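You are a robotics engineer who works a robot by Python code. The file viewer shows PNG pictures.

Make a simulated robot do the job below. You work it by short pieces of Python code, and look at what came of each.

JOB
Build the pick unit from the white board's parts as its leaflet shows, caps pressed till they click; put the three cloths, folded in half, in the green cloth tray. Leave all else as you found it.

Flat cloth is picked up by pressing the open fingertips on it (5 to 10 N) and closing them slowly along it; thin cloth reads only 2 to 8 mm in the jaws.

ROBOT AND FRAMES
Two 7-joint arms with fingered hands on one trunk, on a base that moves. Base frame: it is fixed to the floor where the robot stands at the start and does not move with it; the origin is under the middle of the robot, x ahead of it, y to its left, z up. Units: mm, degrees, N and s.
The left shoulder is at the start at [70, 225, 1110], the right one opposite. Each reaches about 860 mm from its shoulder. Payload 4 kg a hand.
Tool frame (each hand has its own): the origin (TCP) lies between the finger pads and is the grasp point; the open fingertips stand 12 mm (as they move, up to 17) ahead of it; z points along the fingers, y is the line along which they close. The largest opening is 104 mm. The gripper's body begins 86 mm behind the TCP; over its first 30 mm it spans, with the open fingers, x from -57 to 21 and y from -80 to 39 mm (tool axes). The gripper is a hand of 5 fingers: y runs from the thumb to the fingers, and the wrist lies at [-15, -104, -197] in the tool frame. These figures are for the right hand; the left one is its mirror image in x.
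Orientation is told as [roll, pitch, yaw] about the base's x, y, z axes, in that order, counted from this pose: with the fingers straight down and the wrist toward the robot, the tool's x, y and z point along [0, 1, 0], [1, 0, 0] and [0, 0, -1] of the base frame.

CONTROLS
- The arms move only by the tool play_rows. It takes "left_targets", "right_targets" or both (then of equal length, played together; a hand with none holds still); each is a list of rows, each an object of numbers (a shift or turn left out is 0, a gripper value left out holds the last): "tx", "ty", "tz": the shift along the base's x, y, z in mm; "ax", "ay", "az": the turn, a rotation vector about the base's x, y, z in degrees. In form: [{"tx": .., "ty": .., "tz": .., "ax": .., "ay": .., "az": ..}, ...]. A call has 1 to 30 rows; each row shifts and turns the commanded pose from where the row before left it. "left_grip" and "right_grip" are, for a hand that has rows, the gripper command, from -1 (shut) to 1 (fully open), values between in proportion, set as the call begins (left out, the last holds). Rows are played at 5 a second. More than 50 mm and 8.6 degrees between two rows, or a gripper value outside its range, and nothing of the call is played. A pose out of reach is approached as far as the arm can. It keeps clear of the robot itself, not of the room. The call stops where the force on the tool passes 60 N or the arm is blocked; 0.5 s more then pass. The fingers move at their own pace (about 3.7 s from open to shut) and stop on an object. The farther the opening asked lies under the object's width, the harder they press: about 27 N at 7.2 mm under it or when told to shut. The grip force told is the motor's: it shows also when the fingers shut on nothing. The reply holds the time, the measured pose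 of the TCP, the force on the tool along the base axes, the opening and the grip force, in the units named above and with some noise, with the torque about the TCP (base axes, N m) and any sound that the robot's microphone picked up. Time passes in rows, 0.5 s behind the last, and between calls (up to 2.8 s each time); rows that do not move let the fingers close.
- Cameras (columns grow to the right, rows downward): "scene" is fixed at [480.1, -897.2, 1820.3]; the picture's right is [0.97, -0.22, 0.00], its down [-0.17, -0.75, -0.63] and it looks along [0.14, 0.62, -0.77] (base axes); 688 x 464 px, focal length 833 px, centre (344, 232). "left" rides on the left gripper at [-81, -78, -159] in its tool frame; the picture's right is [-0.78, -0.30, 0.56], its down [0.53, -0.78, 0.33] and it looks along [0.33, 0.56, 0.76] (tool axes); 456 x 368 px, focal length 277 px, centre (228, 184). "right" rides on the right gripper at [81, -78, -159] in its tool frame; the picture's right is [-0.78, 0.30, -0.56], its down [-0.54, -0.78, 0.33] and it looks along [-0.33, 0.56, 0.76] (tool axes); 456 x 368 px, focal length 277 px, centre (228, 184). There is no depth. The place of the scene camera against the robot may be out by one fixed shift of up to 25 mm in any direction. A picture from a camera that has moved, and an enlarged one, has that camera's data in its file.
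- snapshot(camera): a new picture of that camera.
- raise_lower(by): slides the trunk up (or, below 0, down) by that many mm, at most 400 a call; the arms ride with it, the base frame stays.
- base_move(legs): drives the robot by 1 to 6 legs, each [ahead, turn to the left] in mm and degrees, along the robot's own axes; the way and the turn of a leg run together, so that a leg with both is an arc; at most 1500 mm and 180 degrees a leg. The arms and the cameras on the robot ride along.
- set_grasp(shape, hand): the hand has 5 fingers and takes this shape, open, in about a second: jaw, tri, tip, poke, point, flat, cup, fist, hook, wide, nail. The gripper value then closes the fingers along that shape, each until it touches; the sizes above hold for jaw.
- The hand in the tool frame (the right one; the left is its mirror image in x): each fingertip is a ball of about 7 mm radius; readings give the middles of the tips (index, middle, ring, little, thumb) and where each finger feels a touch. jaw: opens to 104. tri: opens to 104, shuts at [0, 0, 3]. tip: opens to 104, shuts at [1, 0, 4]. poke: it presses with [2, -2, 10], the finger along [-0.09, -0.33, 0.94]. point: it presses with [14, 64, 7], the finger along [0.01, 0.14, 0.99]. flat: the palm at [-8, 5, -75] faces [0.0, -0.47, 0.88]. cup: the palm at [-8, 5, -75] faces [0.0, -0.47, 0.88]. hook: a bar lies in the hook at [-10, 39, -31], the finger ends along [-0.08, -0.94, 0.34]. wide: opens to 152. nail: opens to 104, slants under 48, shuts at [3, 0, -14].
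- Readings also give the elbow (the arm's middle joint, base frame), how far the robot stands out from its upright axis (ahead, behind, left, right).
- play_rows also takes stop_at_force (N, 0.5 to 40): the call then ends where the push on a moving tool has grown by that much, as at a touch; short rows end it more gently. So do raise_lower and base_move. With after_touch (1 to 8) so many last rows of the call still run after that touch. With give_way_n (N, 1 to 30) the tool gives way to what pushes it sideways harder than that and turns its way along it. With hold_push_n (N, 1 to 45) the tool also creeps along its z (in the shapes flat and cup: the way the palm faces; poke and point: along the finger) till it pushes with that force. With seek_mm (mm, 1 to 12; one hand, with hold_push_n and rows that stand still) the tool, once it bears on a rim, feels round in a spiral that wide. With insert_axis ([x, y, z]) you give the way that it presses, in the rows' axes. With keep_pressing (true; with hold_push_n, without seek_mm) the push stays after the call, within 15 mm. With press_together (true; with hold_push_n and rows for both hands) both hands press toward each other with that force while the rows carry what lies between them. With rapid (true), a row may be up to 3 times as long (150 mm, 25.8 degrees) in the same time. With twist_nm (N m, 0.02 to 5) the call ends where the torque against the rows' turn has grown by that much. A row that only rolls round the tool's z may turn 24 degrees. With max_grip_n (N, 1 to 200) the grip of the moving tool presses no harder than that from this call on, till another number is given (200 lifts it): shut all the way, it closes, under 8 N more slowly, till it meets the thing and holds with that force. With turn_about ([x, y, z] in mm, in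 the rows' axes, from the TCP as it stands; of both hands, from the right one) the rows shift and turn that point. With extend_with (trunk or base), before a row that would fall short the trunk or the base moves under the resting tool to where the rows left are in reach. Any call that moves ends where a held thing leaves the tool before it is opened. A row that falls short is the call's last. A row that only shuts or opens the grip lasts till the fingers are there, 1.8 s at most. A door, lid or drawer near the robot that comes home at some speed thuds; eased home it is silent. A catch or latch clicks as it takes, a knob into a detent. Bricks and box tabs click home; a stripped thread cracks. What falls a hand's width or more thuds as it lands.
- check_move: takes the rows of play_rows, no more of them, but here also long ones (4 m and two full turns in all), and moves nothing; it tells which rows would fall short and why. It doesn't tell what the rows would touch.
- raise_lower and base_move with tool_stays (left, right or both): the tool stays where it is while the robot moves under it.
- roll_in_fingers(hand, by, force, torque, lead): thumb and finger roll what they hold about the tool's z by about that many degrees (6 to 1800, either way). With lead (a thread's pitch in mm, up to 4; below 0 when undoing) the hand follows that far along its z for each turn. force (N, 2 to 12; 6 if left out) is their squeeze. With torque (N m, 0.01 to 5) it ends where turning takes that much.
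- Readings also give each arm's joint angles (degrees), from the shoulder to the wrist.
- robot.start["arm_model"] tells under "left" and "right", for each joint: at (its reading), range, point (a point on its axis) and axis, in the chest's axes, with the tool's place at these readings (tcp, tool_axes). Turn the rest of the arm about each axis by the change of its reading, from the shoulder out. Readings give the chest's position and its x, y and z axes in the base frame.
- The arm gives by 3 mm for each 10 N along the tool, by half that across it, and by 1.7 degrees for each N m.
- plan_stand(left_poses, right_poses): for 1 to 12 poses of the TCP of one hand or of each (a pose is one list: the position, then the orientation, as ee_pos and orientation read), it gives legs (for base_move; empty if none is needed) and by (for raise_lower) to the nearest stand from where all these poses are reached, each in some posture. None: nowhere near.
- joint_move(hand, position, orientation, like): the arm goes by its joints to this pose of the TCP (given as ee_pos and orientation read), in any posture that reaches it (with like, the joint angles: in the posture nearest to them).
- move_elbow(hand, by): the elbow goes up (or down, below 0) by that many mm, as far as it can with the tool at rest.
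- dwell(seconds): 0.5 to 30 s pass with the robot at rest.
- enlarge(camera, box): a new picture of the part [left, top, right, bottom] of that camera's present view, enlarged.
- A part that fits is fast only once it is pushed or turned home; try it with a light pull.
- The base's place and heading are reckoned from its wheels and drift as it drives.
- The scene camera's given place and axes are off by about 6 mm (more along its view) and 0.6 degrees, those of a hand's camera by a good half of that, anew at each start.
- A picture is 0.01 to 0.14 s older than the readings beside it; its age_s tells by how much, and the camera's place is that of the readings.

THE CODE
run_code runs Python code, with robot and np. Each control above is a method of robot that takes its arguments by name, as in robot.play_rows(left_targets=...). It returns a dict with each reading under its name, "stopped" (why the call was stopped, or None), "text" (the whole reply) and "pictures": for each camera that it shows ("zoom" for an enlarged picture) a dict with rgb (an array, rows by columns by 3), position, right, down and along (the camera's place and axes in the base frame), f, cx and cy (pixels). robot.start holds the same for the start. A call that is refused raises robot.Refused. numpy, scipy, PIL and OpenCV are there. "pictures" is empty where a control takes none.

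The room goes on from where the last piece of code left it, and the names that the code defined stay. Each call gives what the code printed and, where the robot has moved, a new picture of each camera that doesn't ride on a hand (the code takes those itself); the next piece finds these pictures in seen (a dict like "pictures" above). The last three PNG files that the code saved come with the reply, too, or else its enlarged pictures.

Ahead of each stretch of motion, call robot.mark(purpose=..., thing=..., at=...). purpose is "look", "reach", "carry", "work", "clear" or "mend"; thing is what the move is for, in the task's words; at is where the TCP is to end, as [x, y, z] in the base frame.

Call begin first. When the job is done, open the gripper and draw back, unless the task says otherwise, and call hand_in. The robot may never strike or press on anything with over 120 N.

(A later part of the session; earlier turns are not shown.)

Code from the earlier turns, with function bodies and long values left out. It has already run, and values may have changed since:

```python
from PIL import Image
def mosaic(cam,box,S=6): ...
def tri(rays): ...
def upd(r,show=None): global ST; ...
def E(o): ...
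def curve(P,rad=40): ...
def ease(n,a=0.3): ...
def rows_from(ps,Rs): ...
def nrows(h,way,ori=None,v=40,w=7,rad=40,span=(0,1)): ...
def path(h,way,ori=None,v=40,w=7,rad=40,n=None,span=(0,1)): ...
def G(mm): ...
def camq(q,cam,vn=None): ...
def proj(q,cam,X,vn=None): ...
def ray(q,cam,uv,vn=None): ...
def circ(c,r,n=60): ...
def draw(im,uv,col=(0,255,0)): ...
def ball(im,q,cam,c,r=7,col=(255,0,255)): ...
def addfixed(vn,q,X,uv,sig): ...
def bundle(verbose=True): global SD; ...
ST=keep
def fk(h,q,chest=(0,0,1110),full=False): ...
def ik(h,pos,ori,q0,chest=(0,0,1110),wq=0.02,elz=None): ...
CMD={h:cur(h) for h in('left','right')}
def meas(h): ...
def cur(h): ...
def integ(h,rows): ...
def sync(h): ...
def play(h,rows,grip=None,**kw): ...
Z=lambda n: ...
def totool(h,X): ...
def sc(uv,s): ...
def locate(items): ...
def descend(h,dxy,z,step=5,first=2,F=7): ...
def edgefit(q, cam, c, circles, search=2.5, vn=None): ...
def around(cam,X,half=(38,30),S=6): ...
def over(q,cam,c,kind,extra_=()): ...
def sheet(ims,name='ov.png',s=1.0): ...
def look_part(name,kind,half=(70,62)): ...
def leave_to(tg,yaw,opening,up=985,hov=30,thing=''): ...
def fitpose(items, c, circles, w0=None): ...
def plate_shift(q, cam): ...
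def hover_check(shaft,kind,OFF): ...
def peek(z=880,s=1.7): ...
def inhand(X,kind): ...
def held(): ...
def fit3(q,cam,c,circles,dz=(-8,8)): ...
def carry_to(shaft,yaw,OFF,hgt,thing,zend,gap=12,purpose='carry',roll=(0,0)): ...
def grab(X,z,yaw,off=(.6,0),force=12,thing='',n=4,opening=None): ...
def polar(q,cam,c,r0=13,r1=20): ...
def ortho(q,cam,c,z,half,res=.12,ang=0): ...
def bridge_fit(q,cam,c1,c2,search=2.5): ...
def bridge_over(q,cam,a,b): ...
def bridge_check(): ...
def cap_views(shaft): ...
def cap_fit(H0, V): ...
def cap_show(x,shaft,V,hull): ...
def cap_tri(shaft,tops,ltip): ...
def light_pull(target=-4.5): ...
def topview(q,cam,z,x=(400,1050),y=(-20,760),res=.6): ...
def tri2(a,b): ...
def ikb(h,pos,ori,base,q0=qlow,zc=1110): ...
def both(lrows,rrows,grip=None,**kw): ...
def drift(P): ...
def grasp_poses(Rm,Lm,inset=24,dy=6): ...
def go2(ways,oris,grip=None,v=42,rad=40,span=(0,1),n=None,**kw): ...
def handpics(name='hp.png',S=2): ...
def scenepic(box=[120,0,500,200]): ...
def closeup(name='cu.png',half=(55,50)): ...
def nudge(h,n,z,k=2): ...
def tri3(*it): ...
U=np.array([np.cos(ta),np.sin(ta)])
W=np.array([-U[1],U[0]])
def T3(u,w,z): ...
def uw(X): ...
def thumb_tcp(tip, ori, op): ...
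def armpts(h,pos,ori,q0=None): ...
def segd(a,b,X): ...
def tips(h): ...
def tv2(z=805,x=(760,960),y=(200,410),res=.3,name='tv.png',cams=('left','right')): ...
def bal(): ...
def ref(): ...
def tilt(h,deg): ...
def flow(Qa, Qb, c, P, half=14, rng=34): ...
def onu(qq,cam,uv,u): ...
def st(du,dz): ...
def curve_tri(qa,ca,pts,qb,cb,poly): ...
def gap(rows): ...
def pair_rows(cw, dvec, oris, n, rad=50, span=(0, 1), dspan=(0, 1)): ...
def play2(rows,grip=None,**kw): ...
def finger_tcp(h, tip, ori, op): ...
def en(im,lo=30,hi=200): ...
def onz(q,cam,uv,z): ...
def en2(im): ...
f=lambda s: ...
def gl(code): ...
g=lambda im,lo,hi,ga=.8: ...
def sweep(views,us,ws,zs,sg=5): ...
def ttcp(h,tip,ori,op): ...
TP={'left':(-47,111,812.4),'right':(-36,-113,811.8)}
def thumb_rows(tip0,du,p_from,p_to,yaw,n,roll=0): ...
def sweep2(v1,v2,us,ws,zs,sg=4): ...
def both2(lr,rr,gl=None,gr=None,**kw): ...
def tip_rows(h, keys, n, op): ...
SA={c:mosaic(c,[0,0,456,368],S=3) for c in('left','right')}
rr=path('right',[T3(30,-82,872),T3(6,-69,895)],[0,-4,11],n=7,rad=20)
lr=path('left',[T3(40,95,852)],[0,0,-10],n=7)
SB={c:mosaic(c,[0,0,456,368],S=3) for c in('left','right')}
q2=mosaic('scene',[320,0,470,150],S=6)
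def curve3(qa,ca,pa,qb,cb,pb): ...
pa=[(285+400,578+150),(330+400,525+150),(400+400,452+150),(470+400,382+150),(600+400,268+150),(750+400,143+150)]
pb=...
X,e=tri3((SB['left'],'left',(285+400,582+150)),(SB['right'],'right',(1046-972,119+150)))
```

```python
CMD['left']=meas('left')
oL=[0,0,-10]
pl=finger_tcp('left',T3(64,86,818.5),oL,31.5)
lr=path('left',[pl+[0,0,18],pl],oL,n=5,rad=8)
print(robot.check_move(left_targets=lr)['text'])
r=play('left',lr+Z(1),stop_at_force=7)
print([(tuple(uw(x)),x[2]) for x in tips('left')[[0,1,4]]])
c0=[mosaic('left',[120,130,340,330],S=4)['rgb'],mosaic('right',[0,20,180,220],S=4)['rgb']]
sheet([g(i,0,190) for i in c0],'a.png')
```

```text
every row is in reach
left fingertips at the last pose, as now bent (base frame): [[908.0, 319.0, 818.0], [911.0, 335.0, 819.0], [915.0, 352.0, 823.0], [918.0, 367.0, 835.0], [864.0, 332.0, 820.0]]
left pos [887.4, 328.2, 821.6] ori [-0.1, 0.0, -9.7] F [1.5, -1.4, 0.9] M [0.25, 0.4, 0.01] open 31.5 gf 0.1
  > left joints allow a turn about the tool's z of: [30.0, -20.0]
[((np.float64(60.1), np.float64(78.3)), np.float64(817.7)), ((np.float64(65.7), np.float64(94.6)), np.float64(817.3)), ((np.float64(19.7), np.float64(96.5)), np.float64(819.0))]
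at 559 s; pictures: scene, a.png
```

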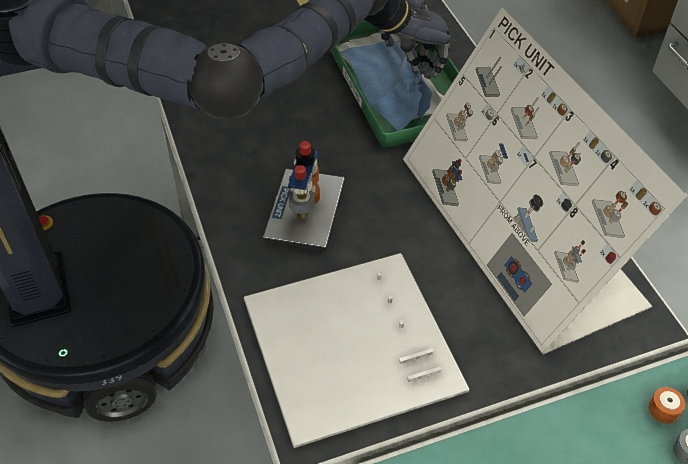

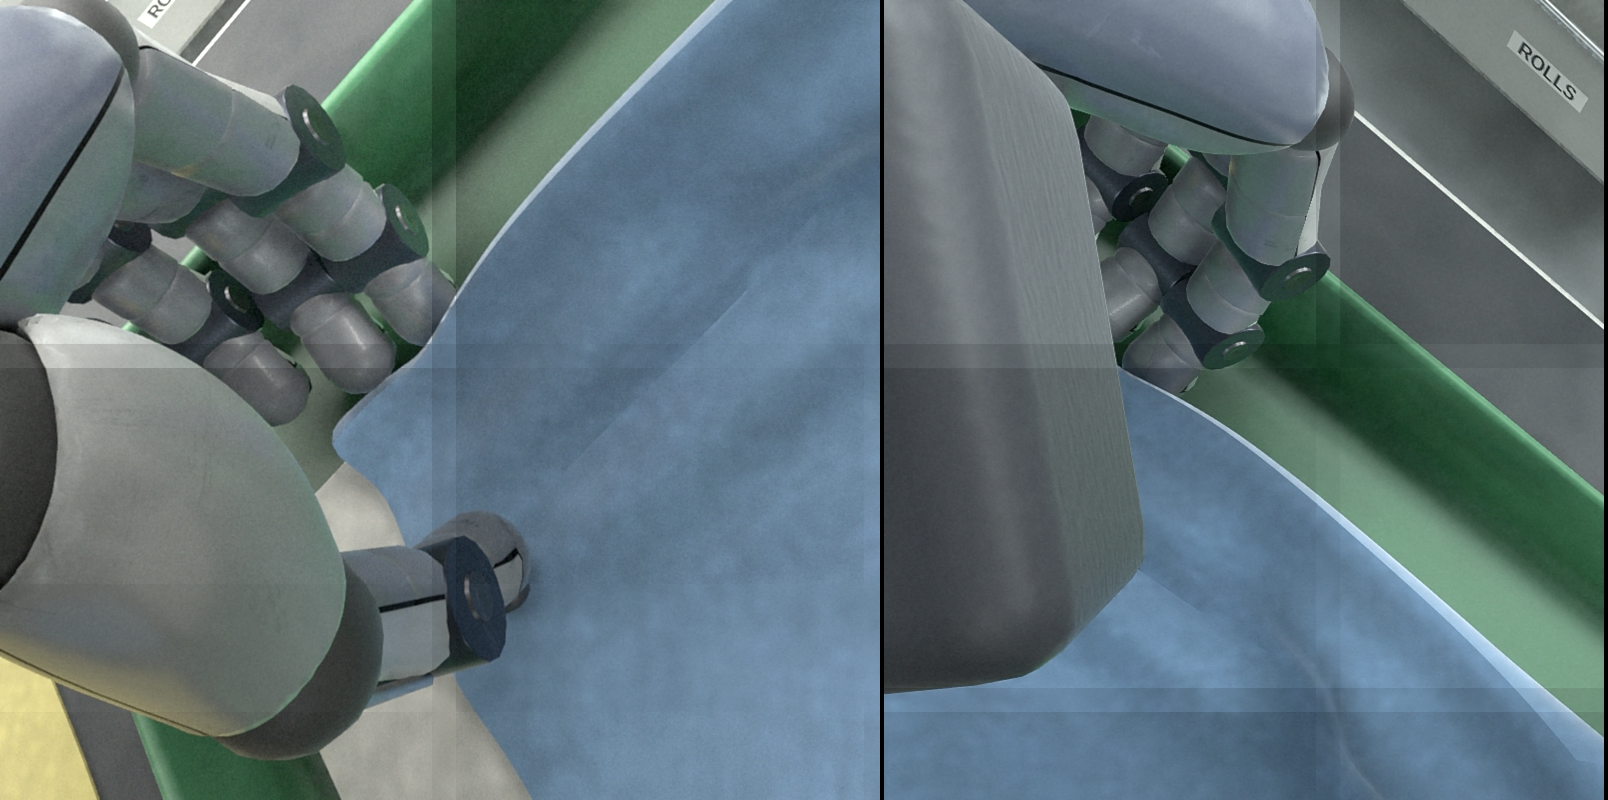

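```python
r=play('left',Z(7),-1,max_grip_n=16)
c1=mosaic('left',[120,130,340,330],S=4)['rgb']
rows=[dict(tz=float(20*k),tx=float(-U[0]*4*k),ty=float(W[1]*4*k)) for k in np.diff(ease(4))]
rr=[dict(tz=float(12*k),tx=float(-U[0]*6*k),ty=float(-W[1]*3*k)) for k in np.diff(ease(4))]
print(robot.check_move(left_targets=rows,right_targets=rr)['text'].split('\n')[0])
r=both(rows,rr)
c2=mosaic('left',[120,130,340,330],S=4)['rgb']
sheet([g(i,0,190) for i in (c1,c2)],'a.png');print(ST['left_fingertips'])
```

```text
left pos [887.3, 328.0, 822.6] ori [-0.1, 0.0, -9.8] F [1.7, -1.2, 2.2] M [0.24, 0.42, 0.01] open 0.0 gf 15.6
  > left_mean force: [1.55, -1.33, 1.69]
  > right_mean force: [-0.09, 1.61, 1.54]
  > left joints allow a turn about the tool's z of: [30.0, -20.0]
every row is in reach
left pos [883.2, 332.1, 842.6] ori [-0.1, 0.0, -9.8] F [1.4, -1.2, -0.8] M [0.29, 0.31, 0.02] open 0.0 gf 3.6
right pos [863.6, 163.7, 906.8] ori [0.0, -3.8, 11.4] F [-1.3, 2.1, 0.1] M [-0.21, -0.28, -0.34] open 0.0 gf 16.4
  > left joints allow a turn about the tool's z of: [40.0, -30.0]
  > right joints allow a turn about the tool's z of: [130.0, -100.0]
[[-9.1, 2.9, 3.9], [10.8, -1.1, 2.6], [26.9, 0.5, 0.8], [42.7, 1.8, -12.7], [-0.3, -1.6, 0.6]]
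at 564 s; pictures: scene, a.png
```

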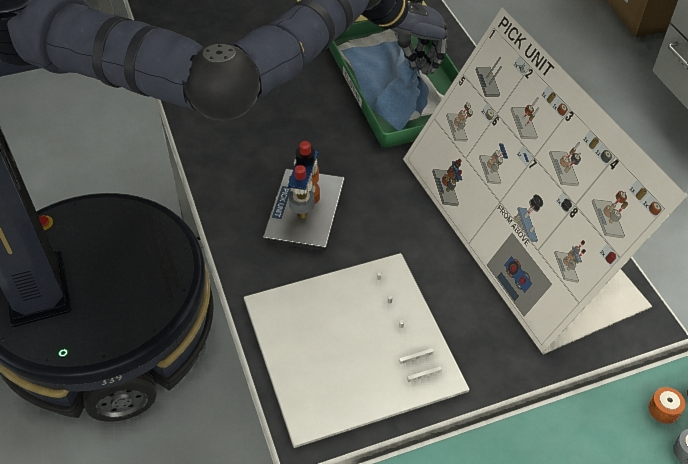

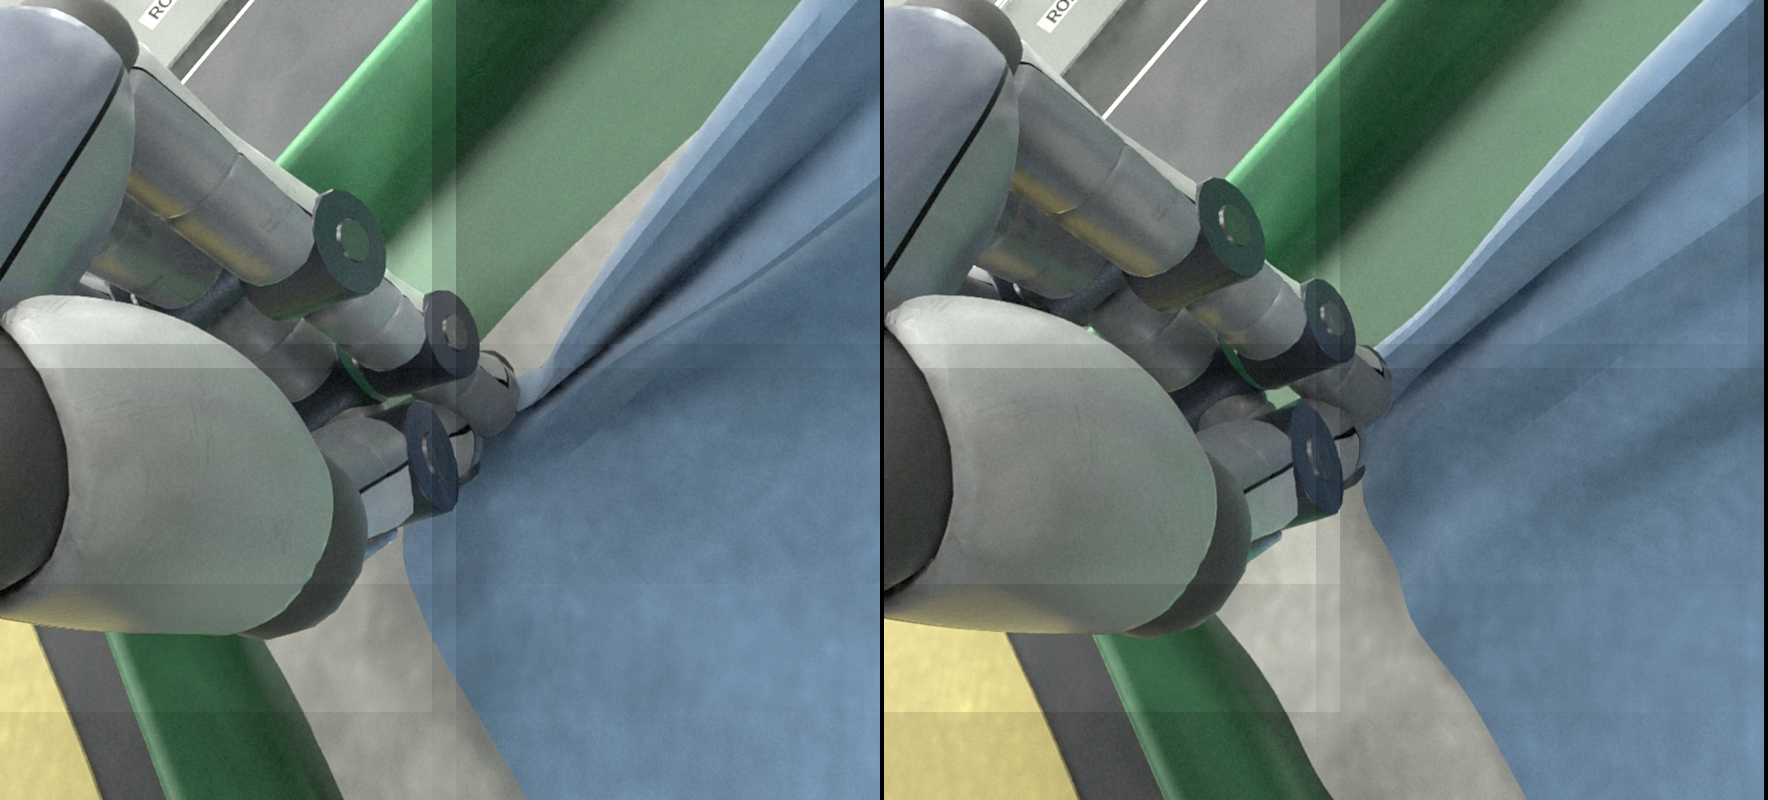

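```python
for h in TP: CMD[h]=meas(h)
rr=path('right',[T3(-18,-50,936)],[0,-4,13],n=7)
p0=cur('left')[0]
lr=path('left',[p0+[0,0,12],T3(40,84,866)],[0,2,-13],n=7,rad=8)
print(robot.check_move(left_targets=lr,right_targets=rr)['text'].split('\n')[0])
r=both2(lr,rr,G(34),None)
SB={c:mosaic(c,[0,0,456,368],S=3) for c in('left','right')}
sheet([g(SB['left']['rgb'][150:,400:],5,200),g(SB['right']['rgb'][150:,:968],5,200)],'a.png')
q2=mosaic('scene',[320,0,470,150],S=6);Image.fromarray(g(q2['rgb'],5,210,.7)).save('b.png')
```

```text
every row is in reach
left pos [887.2, 322.0, 865.3] ori [0.0, 1.9, -13.4] F [0.6, -0.9, 0.9] M [0.17, 0.13, 0.11] open 31.5 gf 0.0
right pos [844.6, 181.8, 936.4] ori [0.4, -4.0, 12.8] F [-0.8, 0.5, 0.5] M [0.03, -0.27, -0.31] open 0.0 gf 16.5
  > left joints allow a turn about the tool's z of: [30.0, -20.0]
  > right joints allow a turn about the tool's z of: [140.0, -110.0]
at 565 s; pictures: scene, a.png, b.png
```

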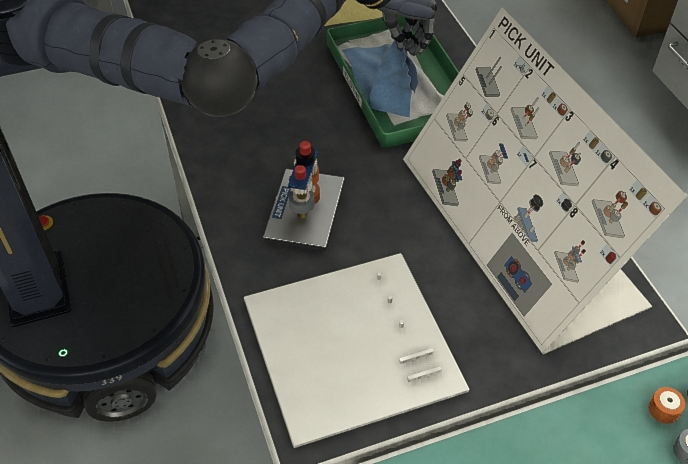

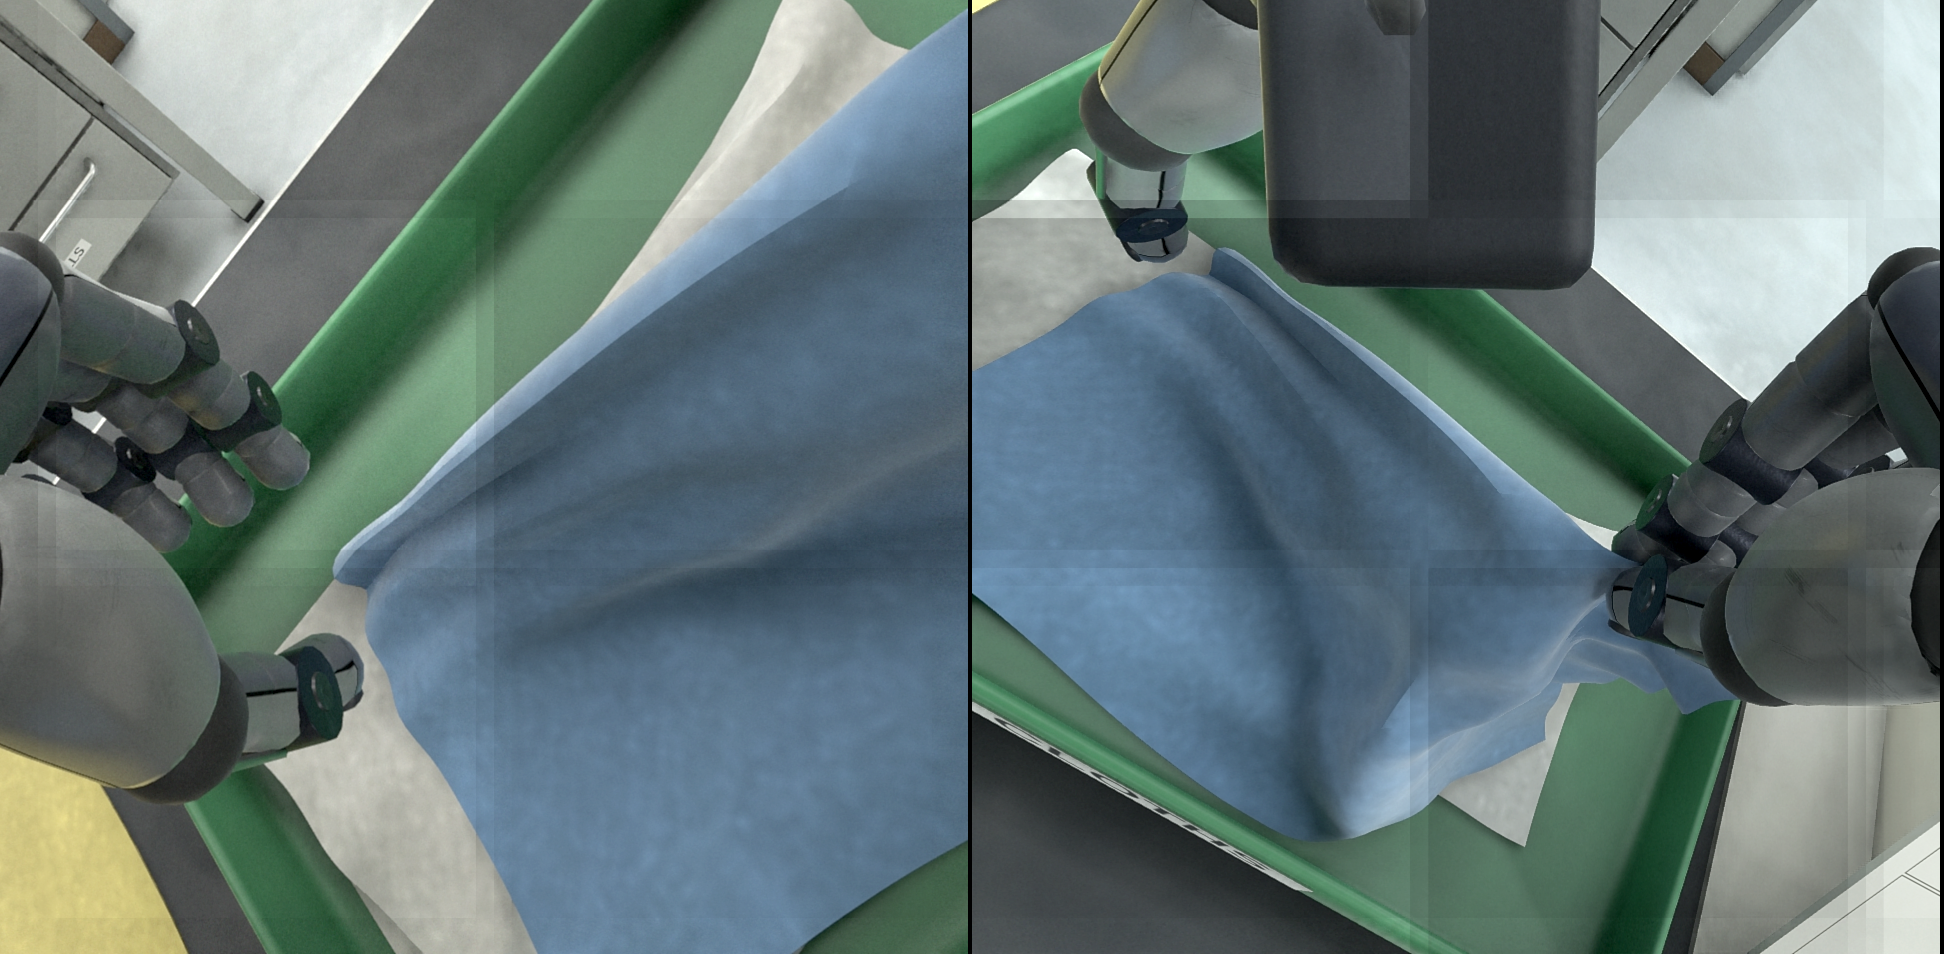

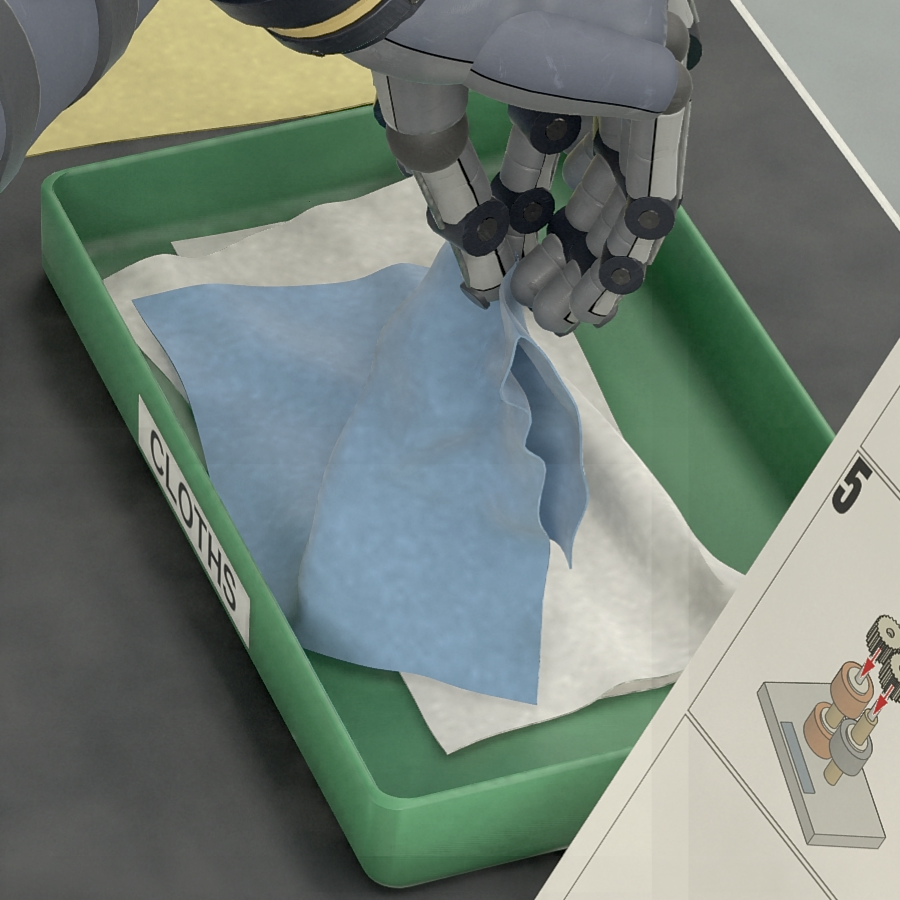

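```python
X,e=tri3((SB['left'],'left',(335+400,572+150)),(SB['right'],'right',(1220-972,250+150)));print('fold end',X,e,uw(X))
X,e=tri3((SB['left'],'left',(366+400,590+150)),(SB['right'],'right',(1210-972,276+150)));print('valley',X,e,uw(X))
pa=[(345+400,550+150),(400+400,500+150),(470+400,425+150),(580+400,330+150),(750+400,187+150)]
pb=[(1222-972,248+150),(1260-972,272+150),(1300-972,305+150),(1400-972,378+150),(1500-972,460+150),(1570-972,517+150),(1612-972,552+150)]
curve3(SB['left'],'left',pa,SB['right'],'right',pb)
pa=[(400+400,503+150),(470+400,455+150),(600+400,350+150),(750+400,243+150)]
pb=[(1225-972,252+150),(1260-972,276+150),(1300-972,312+150),(1400-972,390+150),(1460-972,450+150),(1500-972,493+150)]
curve3(SB['left'],'left',pa,SB['right'],'right',pb)
print(SB['left']['position'],SB['right']['position'])
print('white',uw(onz(q2,'scene',(172,241),806)),uw(onz(q2,'scene',(104,280),807)),uw(onz(q2,'scene',(447,754),806)))
```

```text
fold end [906. 335. 806.] [0.3, 0.3] [60.3 95. ]
valley [892. 327. 812.] [0.7, 0.7] [45.5 88.5]
[66.8 90.2] 798.0 [0.0, 0.0]
[46.6 62.3] 830.0 [0.0, 0.0]
[38.7 36. ] 843.0 [0.0, 0.0]
[14.6  9.5] 882.0 [0.1, 0.1]
[ -3.1 -14.7] 909.0 [0.0, 0.0]
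[52.9 64.6] 818.0 [0.0, 0.0]
[25.1 40.5] 862.0 [0.1, 0.1]
[ 4.9 12.5] 893.0 [0.0, 0.0]
[-8.4 -8.1] 908.0 [0.0, 0.0]
[ 798.6  260.3 1026.3] [ 739.6  240.6 1090.4]
white [-46.8 148.4] [-74.8 135.5] [ -53.3 -106.3]
at 565 s; pictures: none, as the robot has not moved
```

```python
for z in (818,826,834): print(z,[tuple(uw(onz(SB['left'],'left',(a+400,b+150),z))) for a,b in [(335,572),(400,500),(435,462),(470,425)]])
CMD['left']=meas('left')
oL=[0,2,-13]
pl=finger_tcp('left',T3(62,52,818.8),oL,28)
lr=path('left',[pl+[3,0,26],pl],oL,n=6,rad=8)
print(robot.check_move(left_targets=lr)['text'])
r=play('left',lr+Z(1),G(28),stop_at_force=7)
print([(tuple(uw(x)),x[2]) for x in tips('left')[[0,1,4]]])
c0=[mosaic('left',[120,110,360,330],S=4)['rgb'],mosaic('right',[0,60,240,280],S=4)['rgb']]
sheet([g(i,0,190) for i in c0],'a.png')
```

```text
818 [(np.float64(53.8), np.float64(91.5)), (np.float64(53.1), np.float64(64.0)), (np.float64(52.6), np.float64(49.8)), (np.float64(51.9), np.float64(36.0))]
826 [(np.float64(49.6), np.float64(89.3)), (np.float64(48.9), np.float64(62.8)), (np.float64(48.5), np.float64(49.1)), (np.float64(47.8), np.float64(35.9))]
834 [(np.float64(45.4), np.float64(87.0)), (np.float64(44.8), np.float64(61.6)), (np.float64(44.3), np.float64(48.5)), (np.float64(43.7), np.float64(35.8))]
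left hand would fall short: row 5, 6 (row 5: the arm would meet the robot's body; short by 8.0 mm and 0.0 degrees; the last pose is in reach with the trunk moved by -50.0 mm; with extend_with the robot looks for a place from which the rows are in reach)
left fingertips at the last pose, as now bent (base frame): [[914.0, 284.0, 819.0], [917.0, 301.0, 819.0], [921.0, 317.0, 823.0], [927.0, 330.0, 835.0], [866.0, 301.0, 821.0]]
left pos [892.3, 295.6, 836.8] ori [0.1, 2.1, -13.1] F [0.7, -1.8, 2.2] M [0.28, 0.27, 0.14] open 27.0 gf 0.0
  > left hand out of reach, approached as far as the arm can: row 5 (row 5: the arm would meet the robot's body; short by 8.0 mm and 0.0 degrees)
  > left joints allow a turn about the tool's z of: [10.0, 0.0]
[((np.float64(60.3), np.float64(44.8)), np.float64(831.8)), ((np.float64(66.2), np.float64(60.6)), np.float64(832.5)), ((np.float64(22.4), np.float64(64.7)), np.float64(834.8))]
at 568 s; pictures: scene, a.png
```

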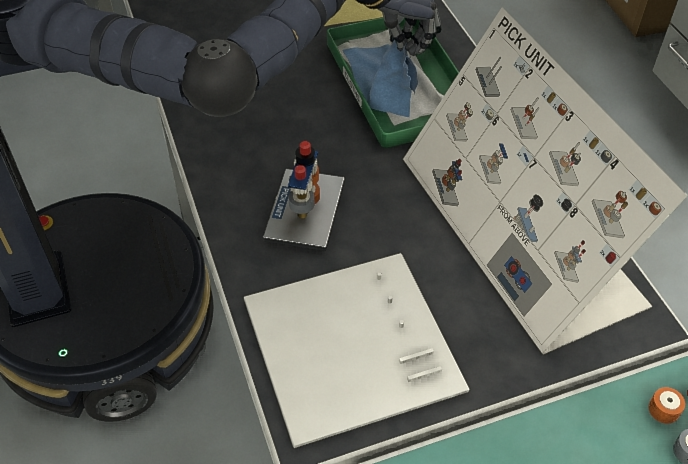

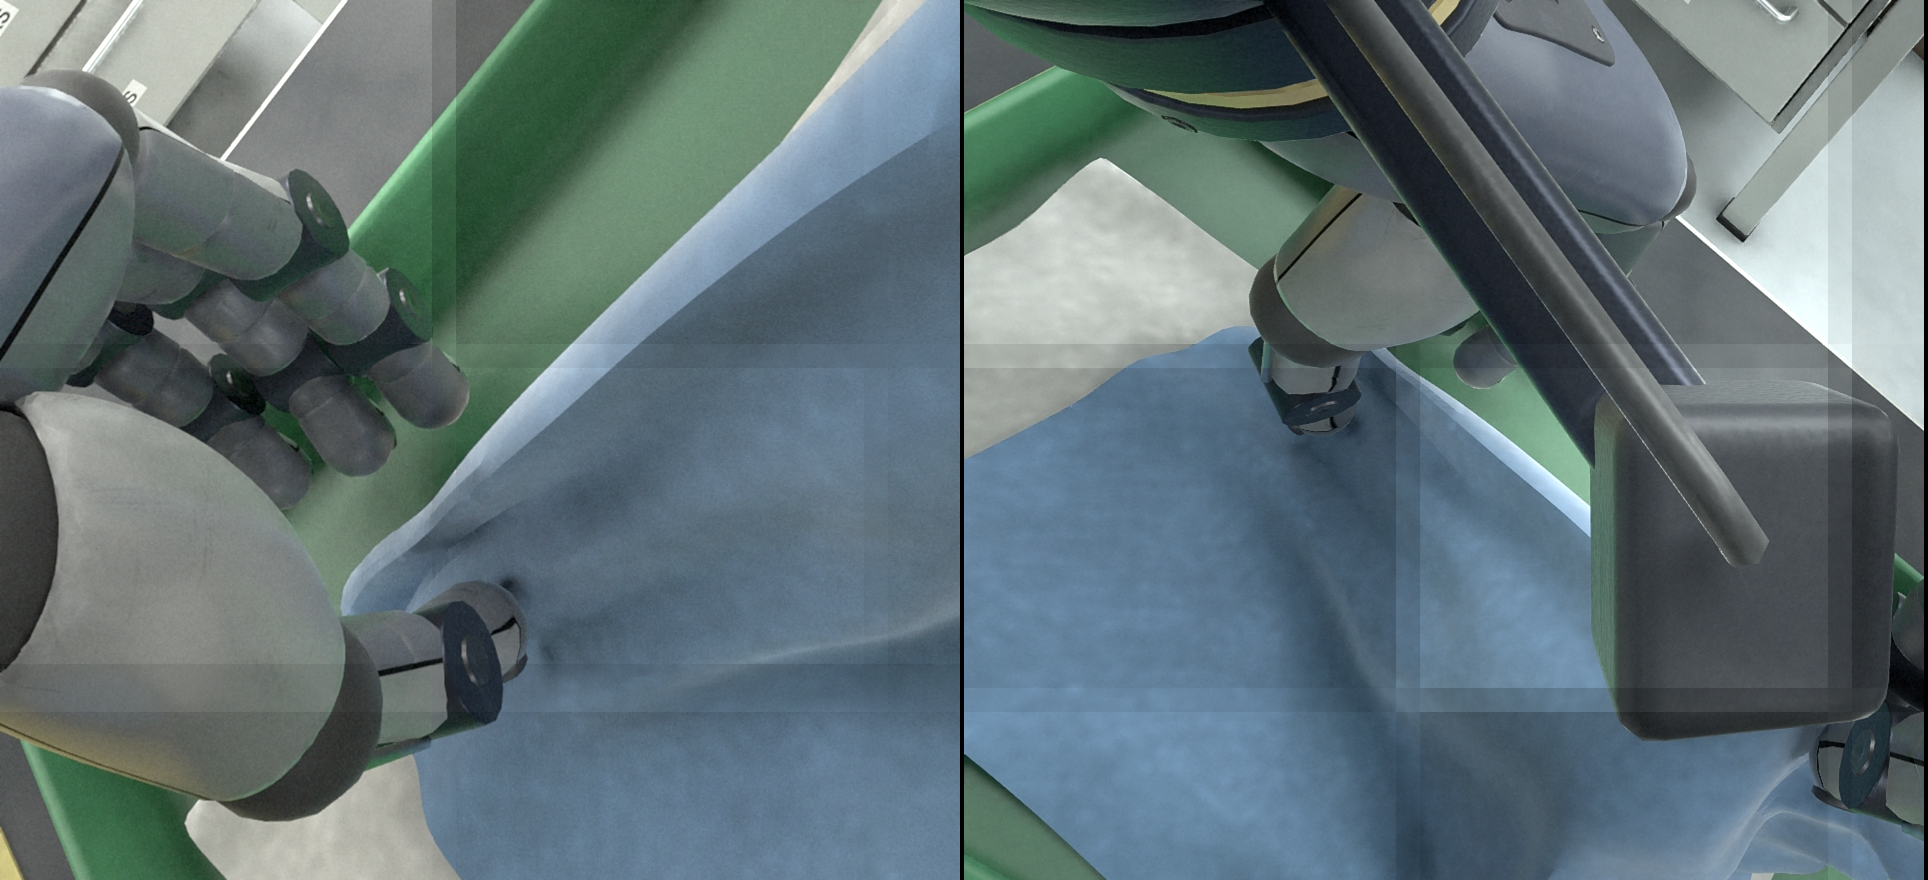

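```python
CMD['left']=meas('left')
for oL in ([-9,2,-14],[-13,2,-16]):
    pl=finger_tcp('left',T3(62,54,820.5),oL,27)
    lr=path('left',[pl],oL,n=5,span=(0,.6))
    c=robot.check_move(left_targets=lr)['text'];print(c)
    if c.startswith('every row'): break
assert c.startswith('every row')
r=play('left',lr+Z(1),stop_at_force=7)
print([(tuple(uw(x)),x[2]) for x in tips('left')[[0,1,4]]])
c0=[mosaic('left',[120,110,360,330],S=4)['rgb'],mosaic('right',[0,60,240,280],S=4)['rgb']]
sheet([g(i,0,190) for i in c0],'a.png')
```

```text
every row is in reach
left fingertips at the last pose, as now bent (base frame): [[910.0, 286.0, 822.0], [914.0, 302.0, 819.0], [919.0, 319.0, 821.0], [925.0, 334.0, 830.0], [871.0, 302.0, 824.0]]
left pos [891.6, 296.6, 825.5] ori [-9.0, 2.0, -13.9] F [0.5, -1.8, 2.7] M [0.51, 0.21, 0.16] open 27.0 gf 0.1
  > left_touch: [-, -, [32.3, 43.1, -15.5], -, -]
  > left joints allow a turn about the tool's z of: [10.0, -10.0]
[((np.float64(59.4), np.float64(45.0)), np.float64(821.5)), ((np.float64(65.4), np.float64(60.7)), np.float64(819.6)), ((np.float64(21.7), np.float64(65.7)), np.float64(823.4))]
at 569 s; pictures: scene, a.png
```

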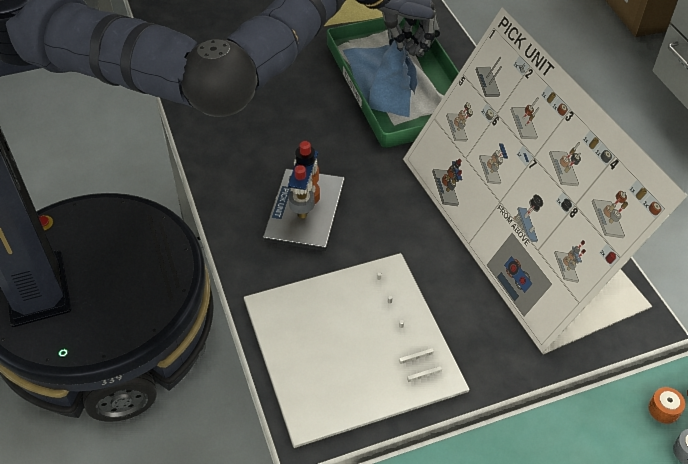

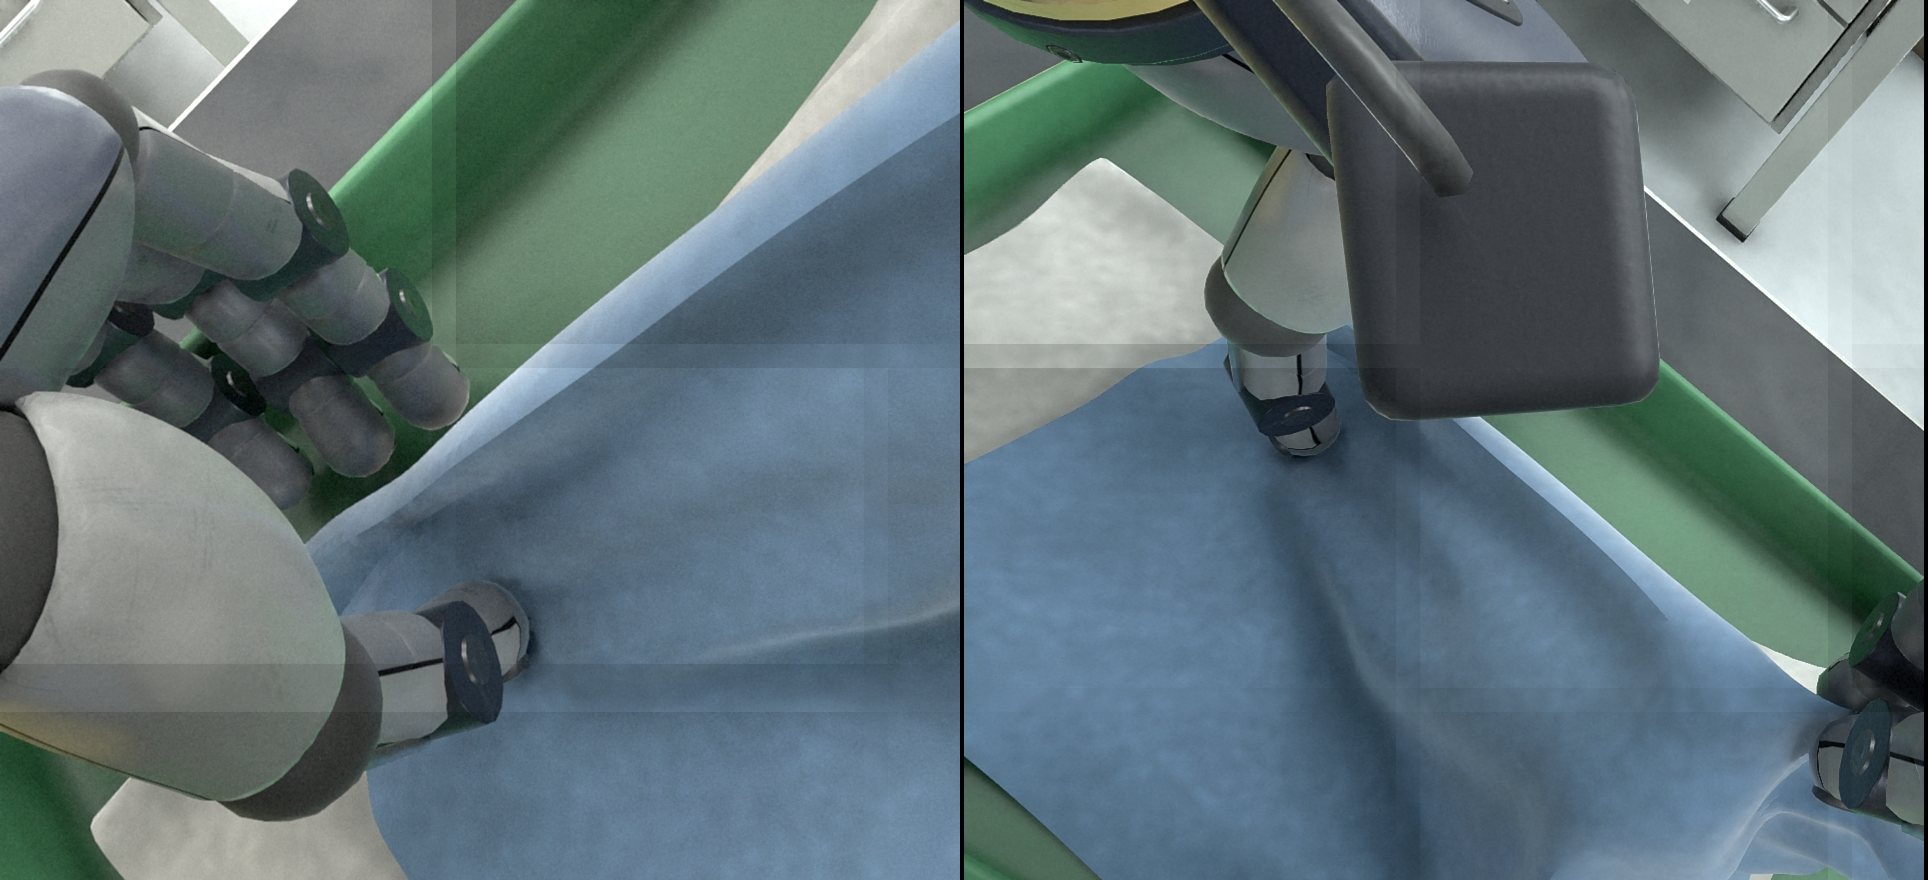

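```python
ql=mosaic('left',[120,110,360,330],S=4)
for z in (818,826,834): print(z,[tuple(uw(onz(ql,'left',a,z))) for a in [(330,520),(400,480),(470,412),(560,338)]])
lr=[dict(tx=-1.0,tz=-.6),dict(tx=-.5,tz=-1.7),dict(tz=-1.7)]+Z(4)
r=play('left',lr,-1,max_grip_n=18)
print(ST['left_fingertips'])
c0=[mosaic('left',[120,110,360,330],S=4)['rgb'],mosaic('right',[0,60,240,280],S=4)['rgb']]
sheet([g(i,0,190) for i in c0],'a.png')
```

```text
818 [(np.float64(58.8), np.float64(76.7)), (np.float64(54.2), np.float64(62.1)), (np.float64(53.7), np.float64(44.4)), (np.float64(51.1), np.float64(23.6))]
826 [(np.float64(54.2), np.float64(74.7)), (np.float64(49.8), np.float64(60.7)), (np.float64(49.3), np.float64(43.8)), (np.float64(46.8), np.float64(24.0))]
834 [(np.float64(49.6), np.float64(72.6)), (np.float64(45.4), np.float64(59.3)), (np.float64(44.9), np.float64(43.3)), (np.float64(42.6), np.float64(24.3))]
left pos [890.1, 297.1, 821.4] ori [-9.0, 2.0, -13.9] F [-0.1, -1.9, 2.5] M [0.37, 0.12, 0.16] open 0.0 gf 18.1
  > left_mean force: [0.02, -1.92, 2.35]
  > right_mean force: [0.33, 1.34, -0.1]
  > left joints allow a turn about the tool's z of: [10.0, -10.0]
[[-7.3, 3.6, 4.2], [11.5, 3.7, 3.8], [28.2, -0.5, 0.8], [43.1, 1.3, -12.3], [-0.2, -8.9, 4.6]]
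at 571 s; pictures: scene, a.png
```

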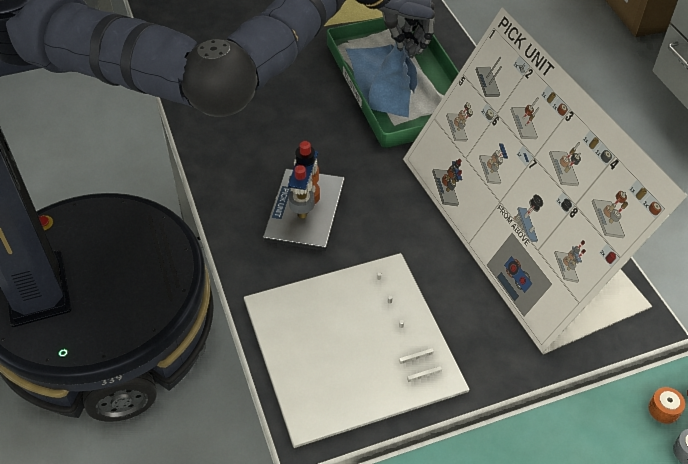

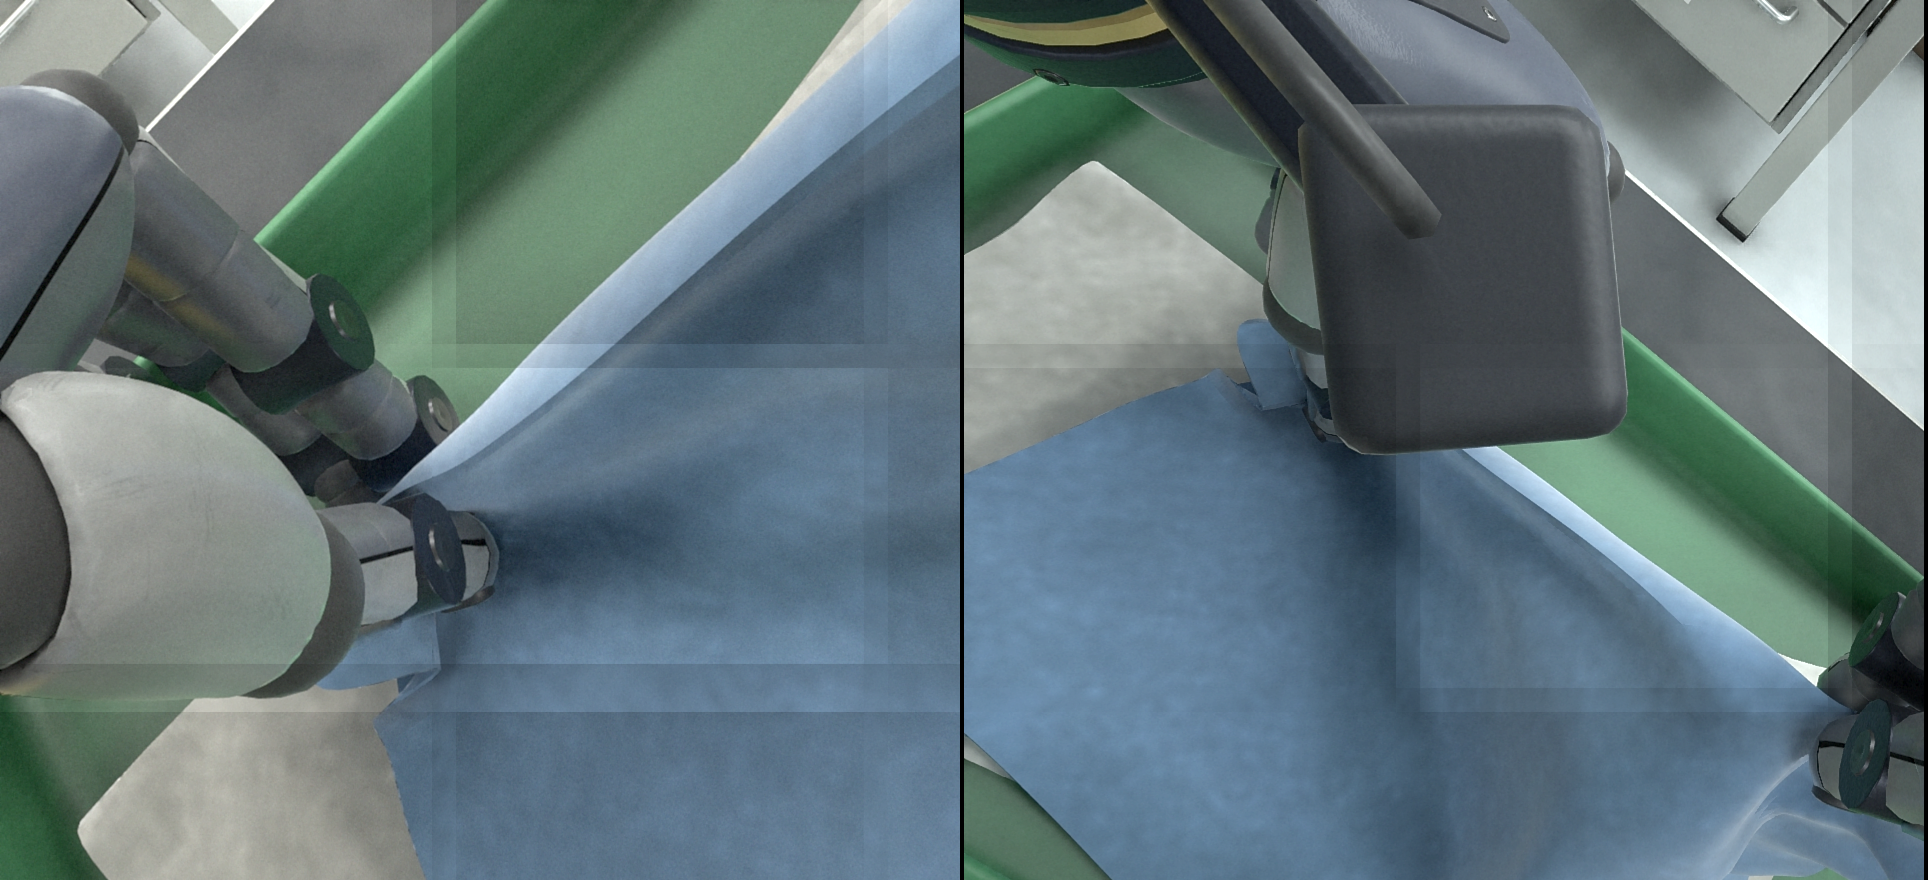

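```python
for h in TP: CMD[h]=meas(h)
robot.mark(purpose="mend",thing="blue cloth, lifted out by its fold",at=[float(v) for v in T3(-25,-72,950).round()])
lr=path('left',[T3(34,66,842),T3(18,84,872)],[-9,0,-12],n=6,rad=15)
rr=path('right',[T3(-22,-58,946)],[0,-4,13],n=6)
pos={h:cur(h)[0]+np.cumsum([[x['tx'],x['ty'],x['tz']] for x in rw],0) for h,rw in(('left',lr),('right',rr))}
print(np.linalg.norm(pos['left']-pos['right'],axis=1).round(1))
r=play2({'left':lr,'right':rr})
SB={c:mosaic(c,[0,0,456,368],S=3) for c in('left','right')}
sheet([g(SB['left']['rgb'][150:,400:],5,200),g(SB['right']['rgb'][150:,:968],5,200)],'a.png')
q2=mosaic('scene',[320,0,470,150],S=6);Image.fromarray(g(q2['rgb'],5,210,.7)).save('b.png')
```

```text
[167.6 164.7 163.  163.3 164.5 165. ]
left pos [865.0, 320.3, 871.9] ori [-8.8, 0.1, -12.1] F [0.9, -1.4, 1.0] M [0.21, 0.26, -0.05] open 0.0 gf 18.0
right pos [841.3, 173.8, 945.6] ori [-0.2, -4.1, 12.8] F [1.1, 1.3, 1.1] M [-0.25, 0.23, -0.06] open 0.0 gf 16.8
  > left joints allow a turn about the tool's z of: [50.0, -50.0]
  > right joints allow a turn about the tool's z of: [140.0, -110.0]
at 573 s; pictures: scene, a.png, b.png
```

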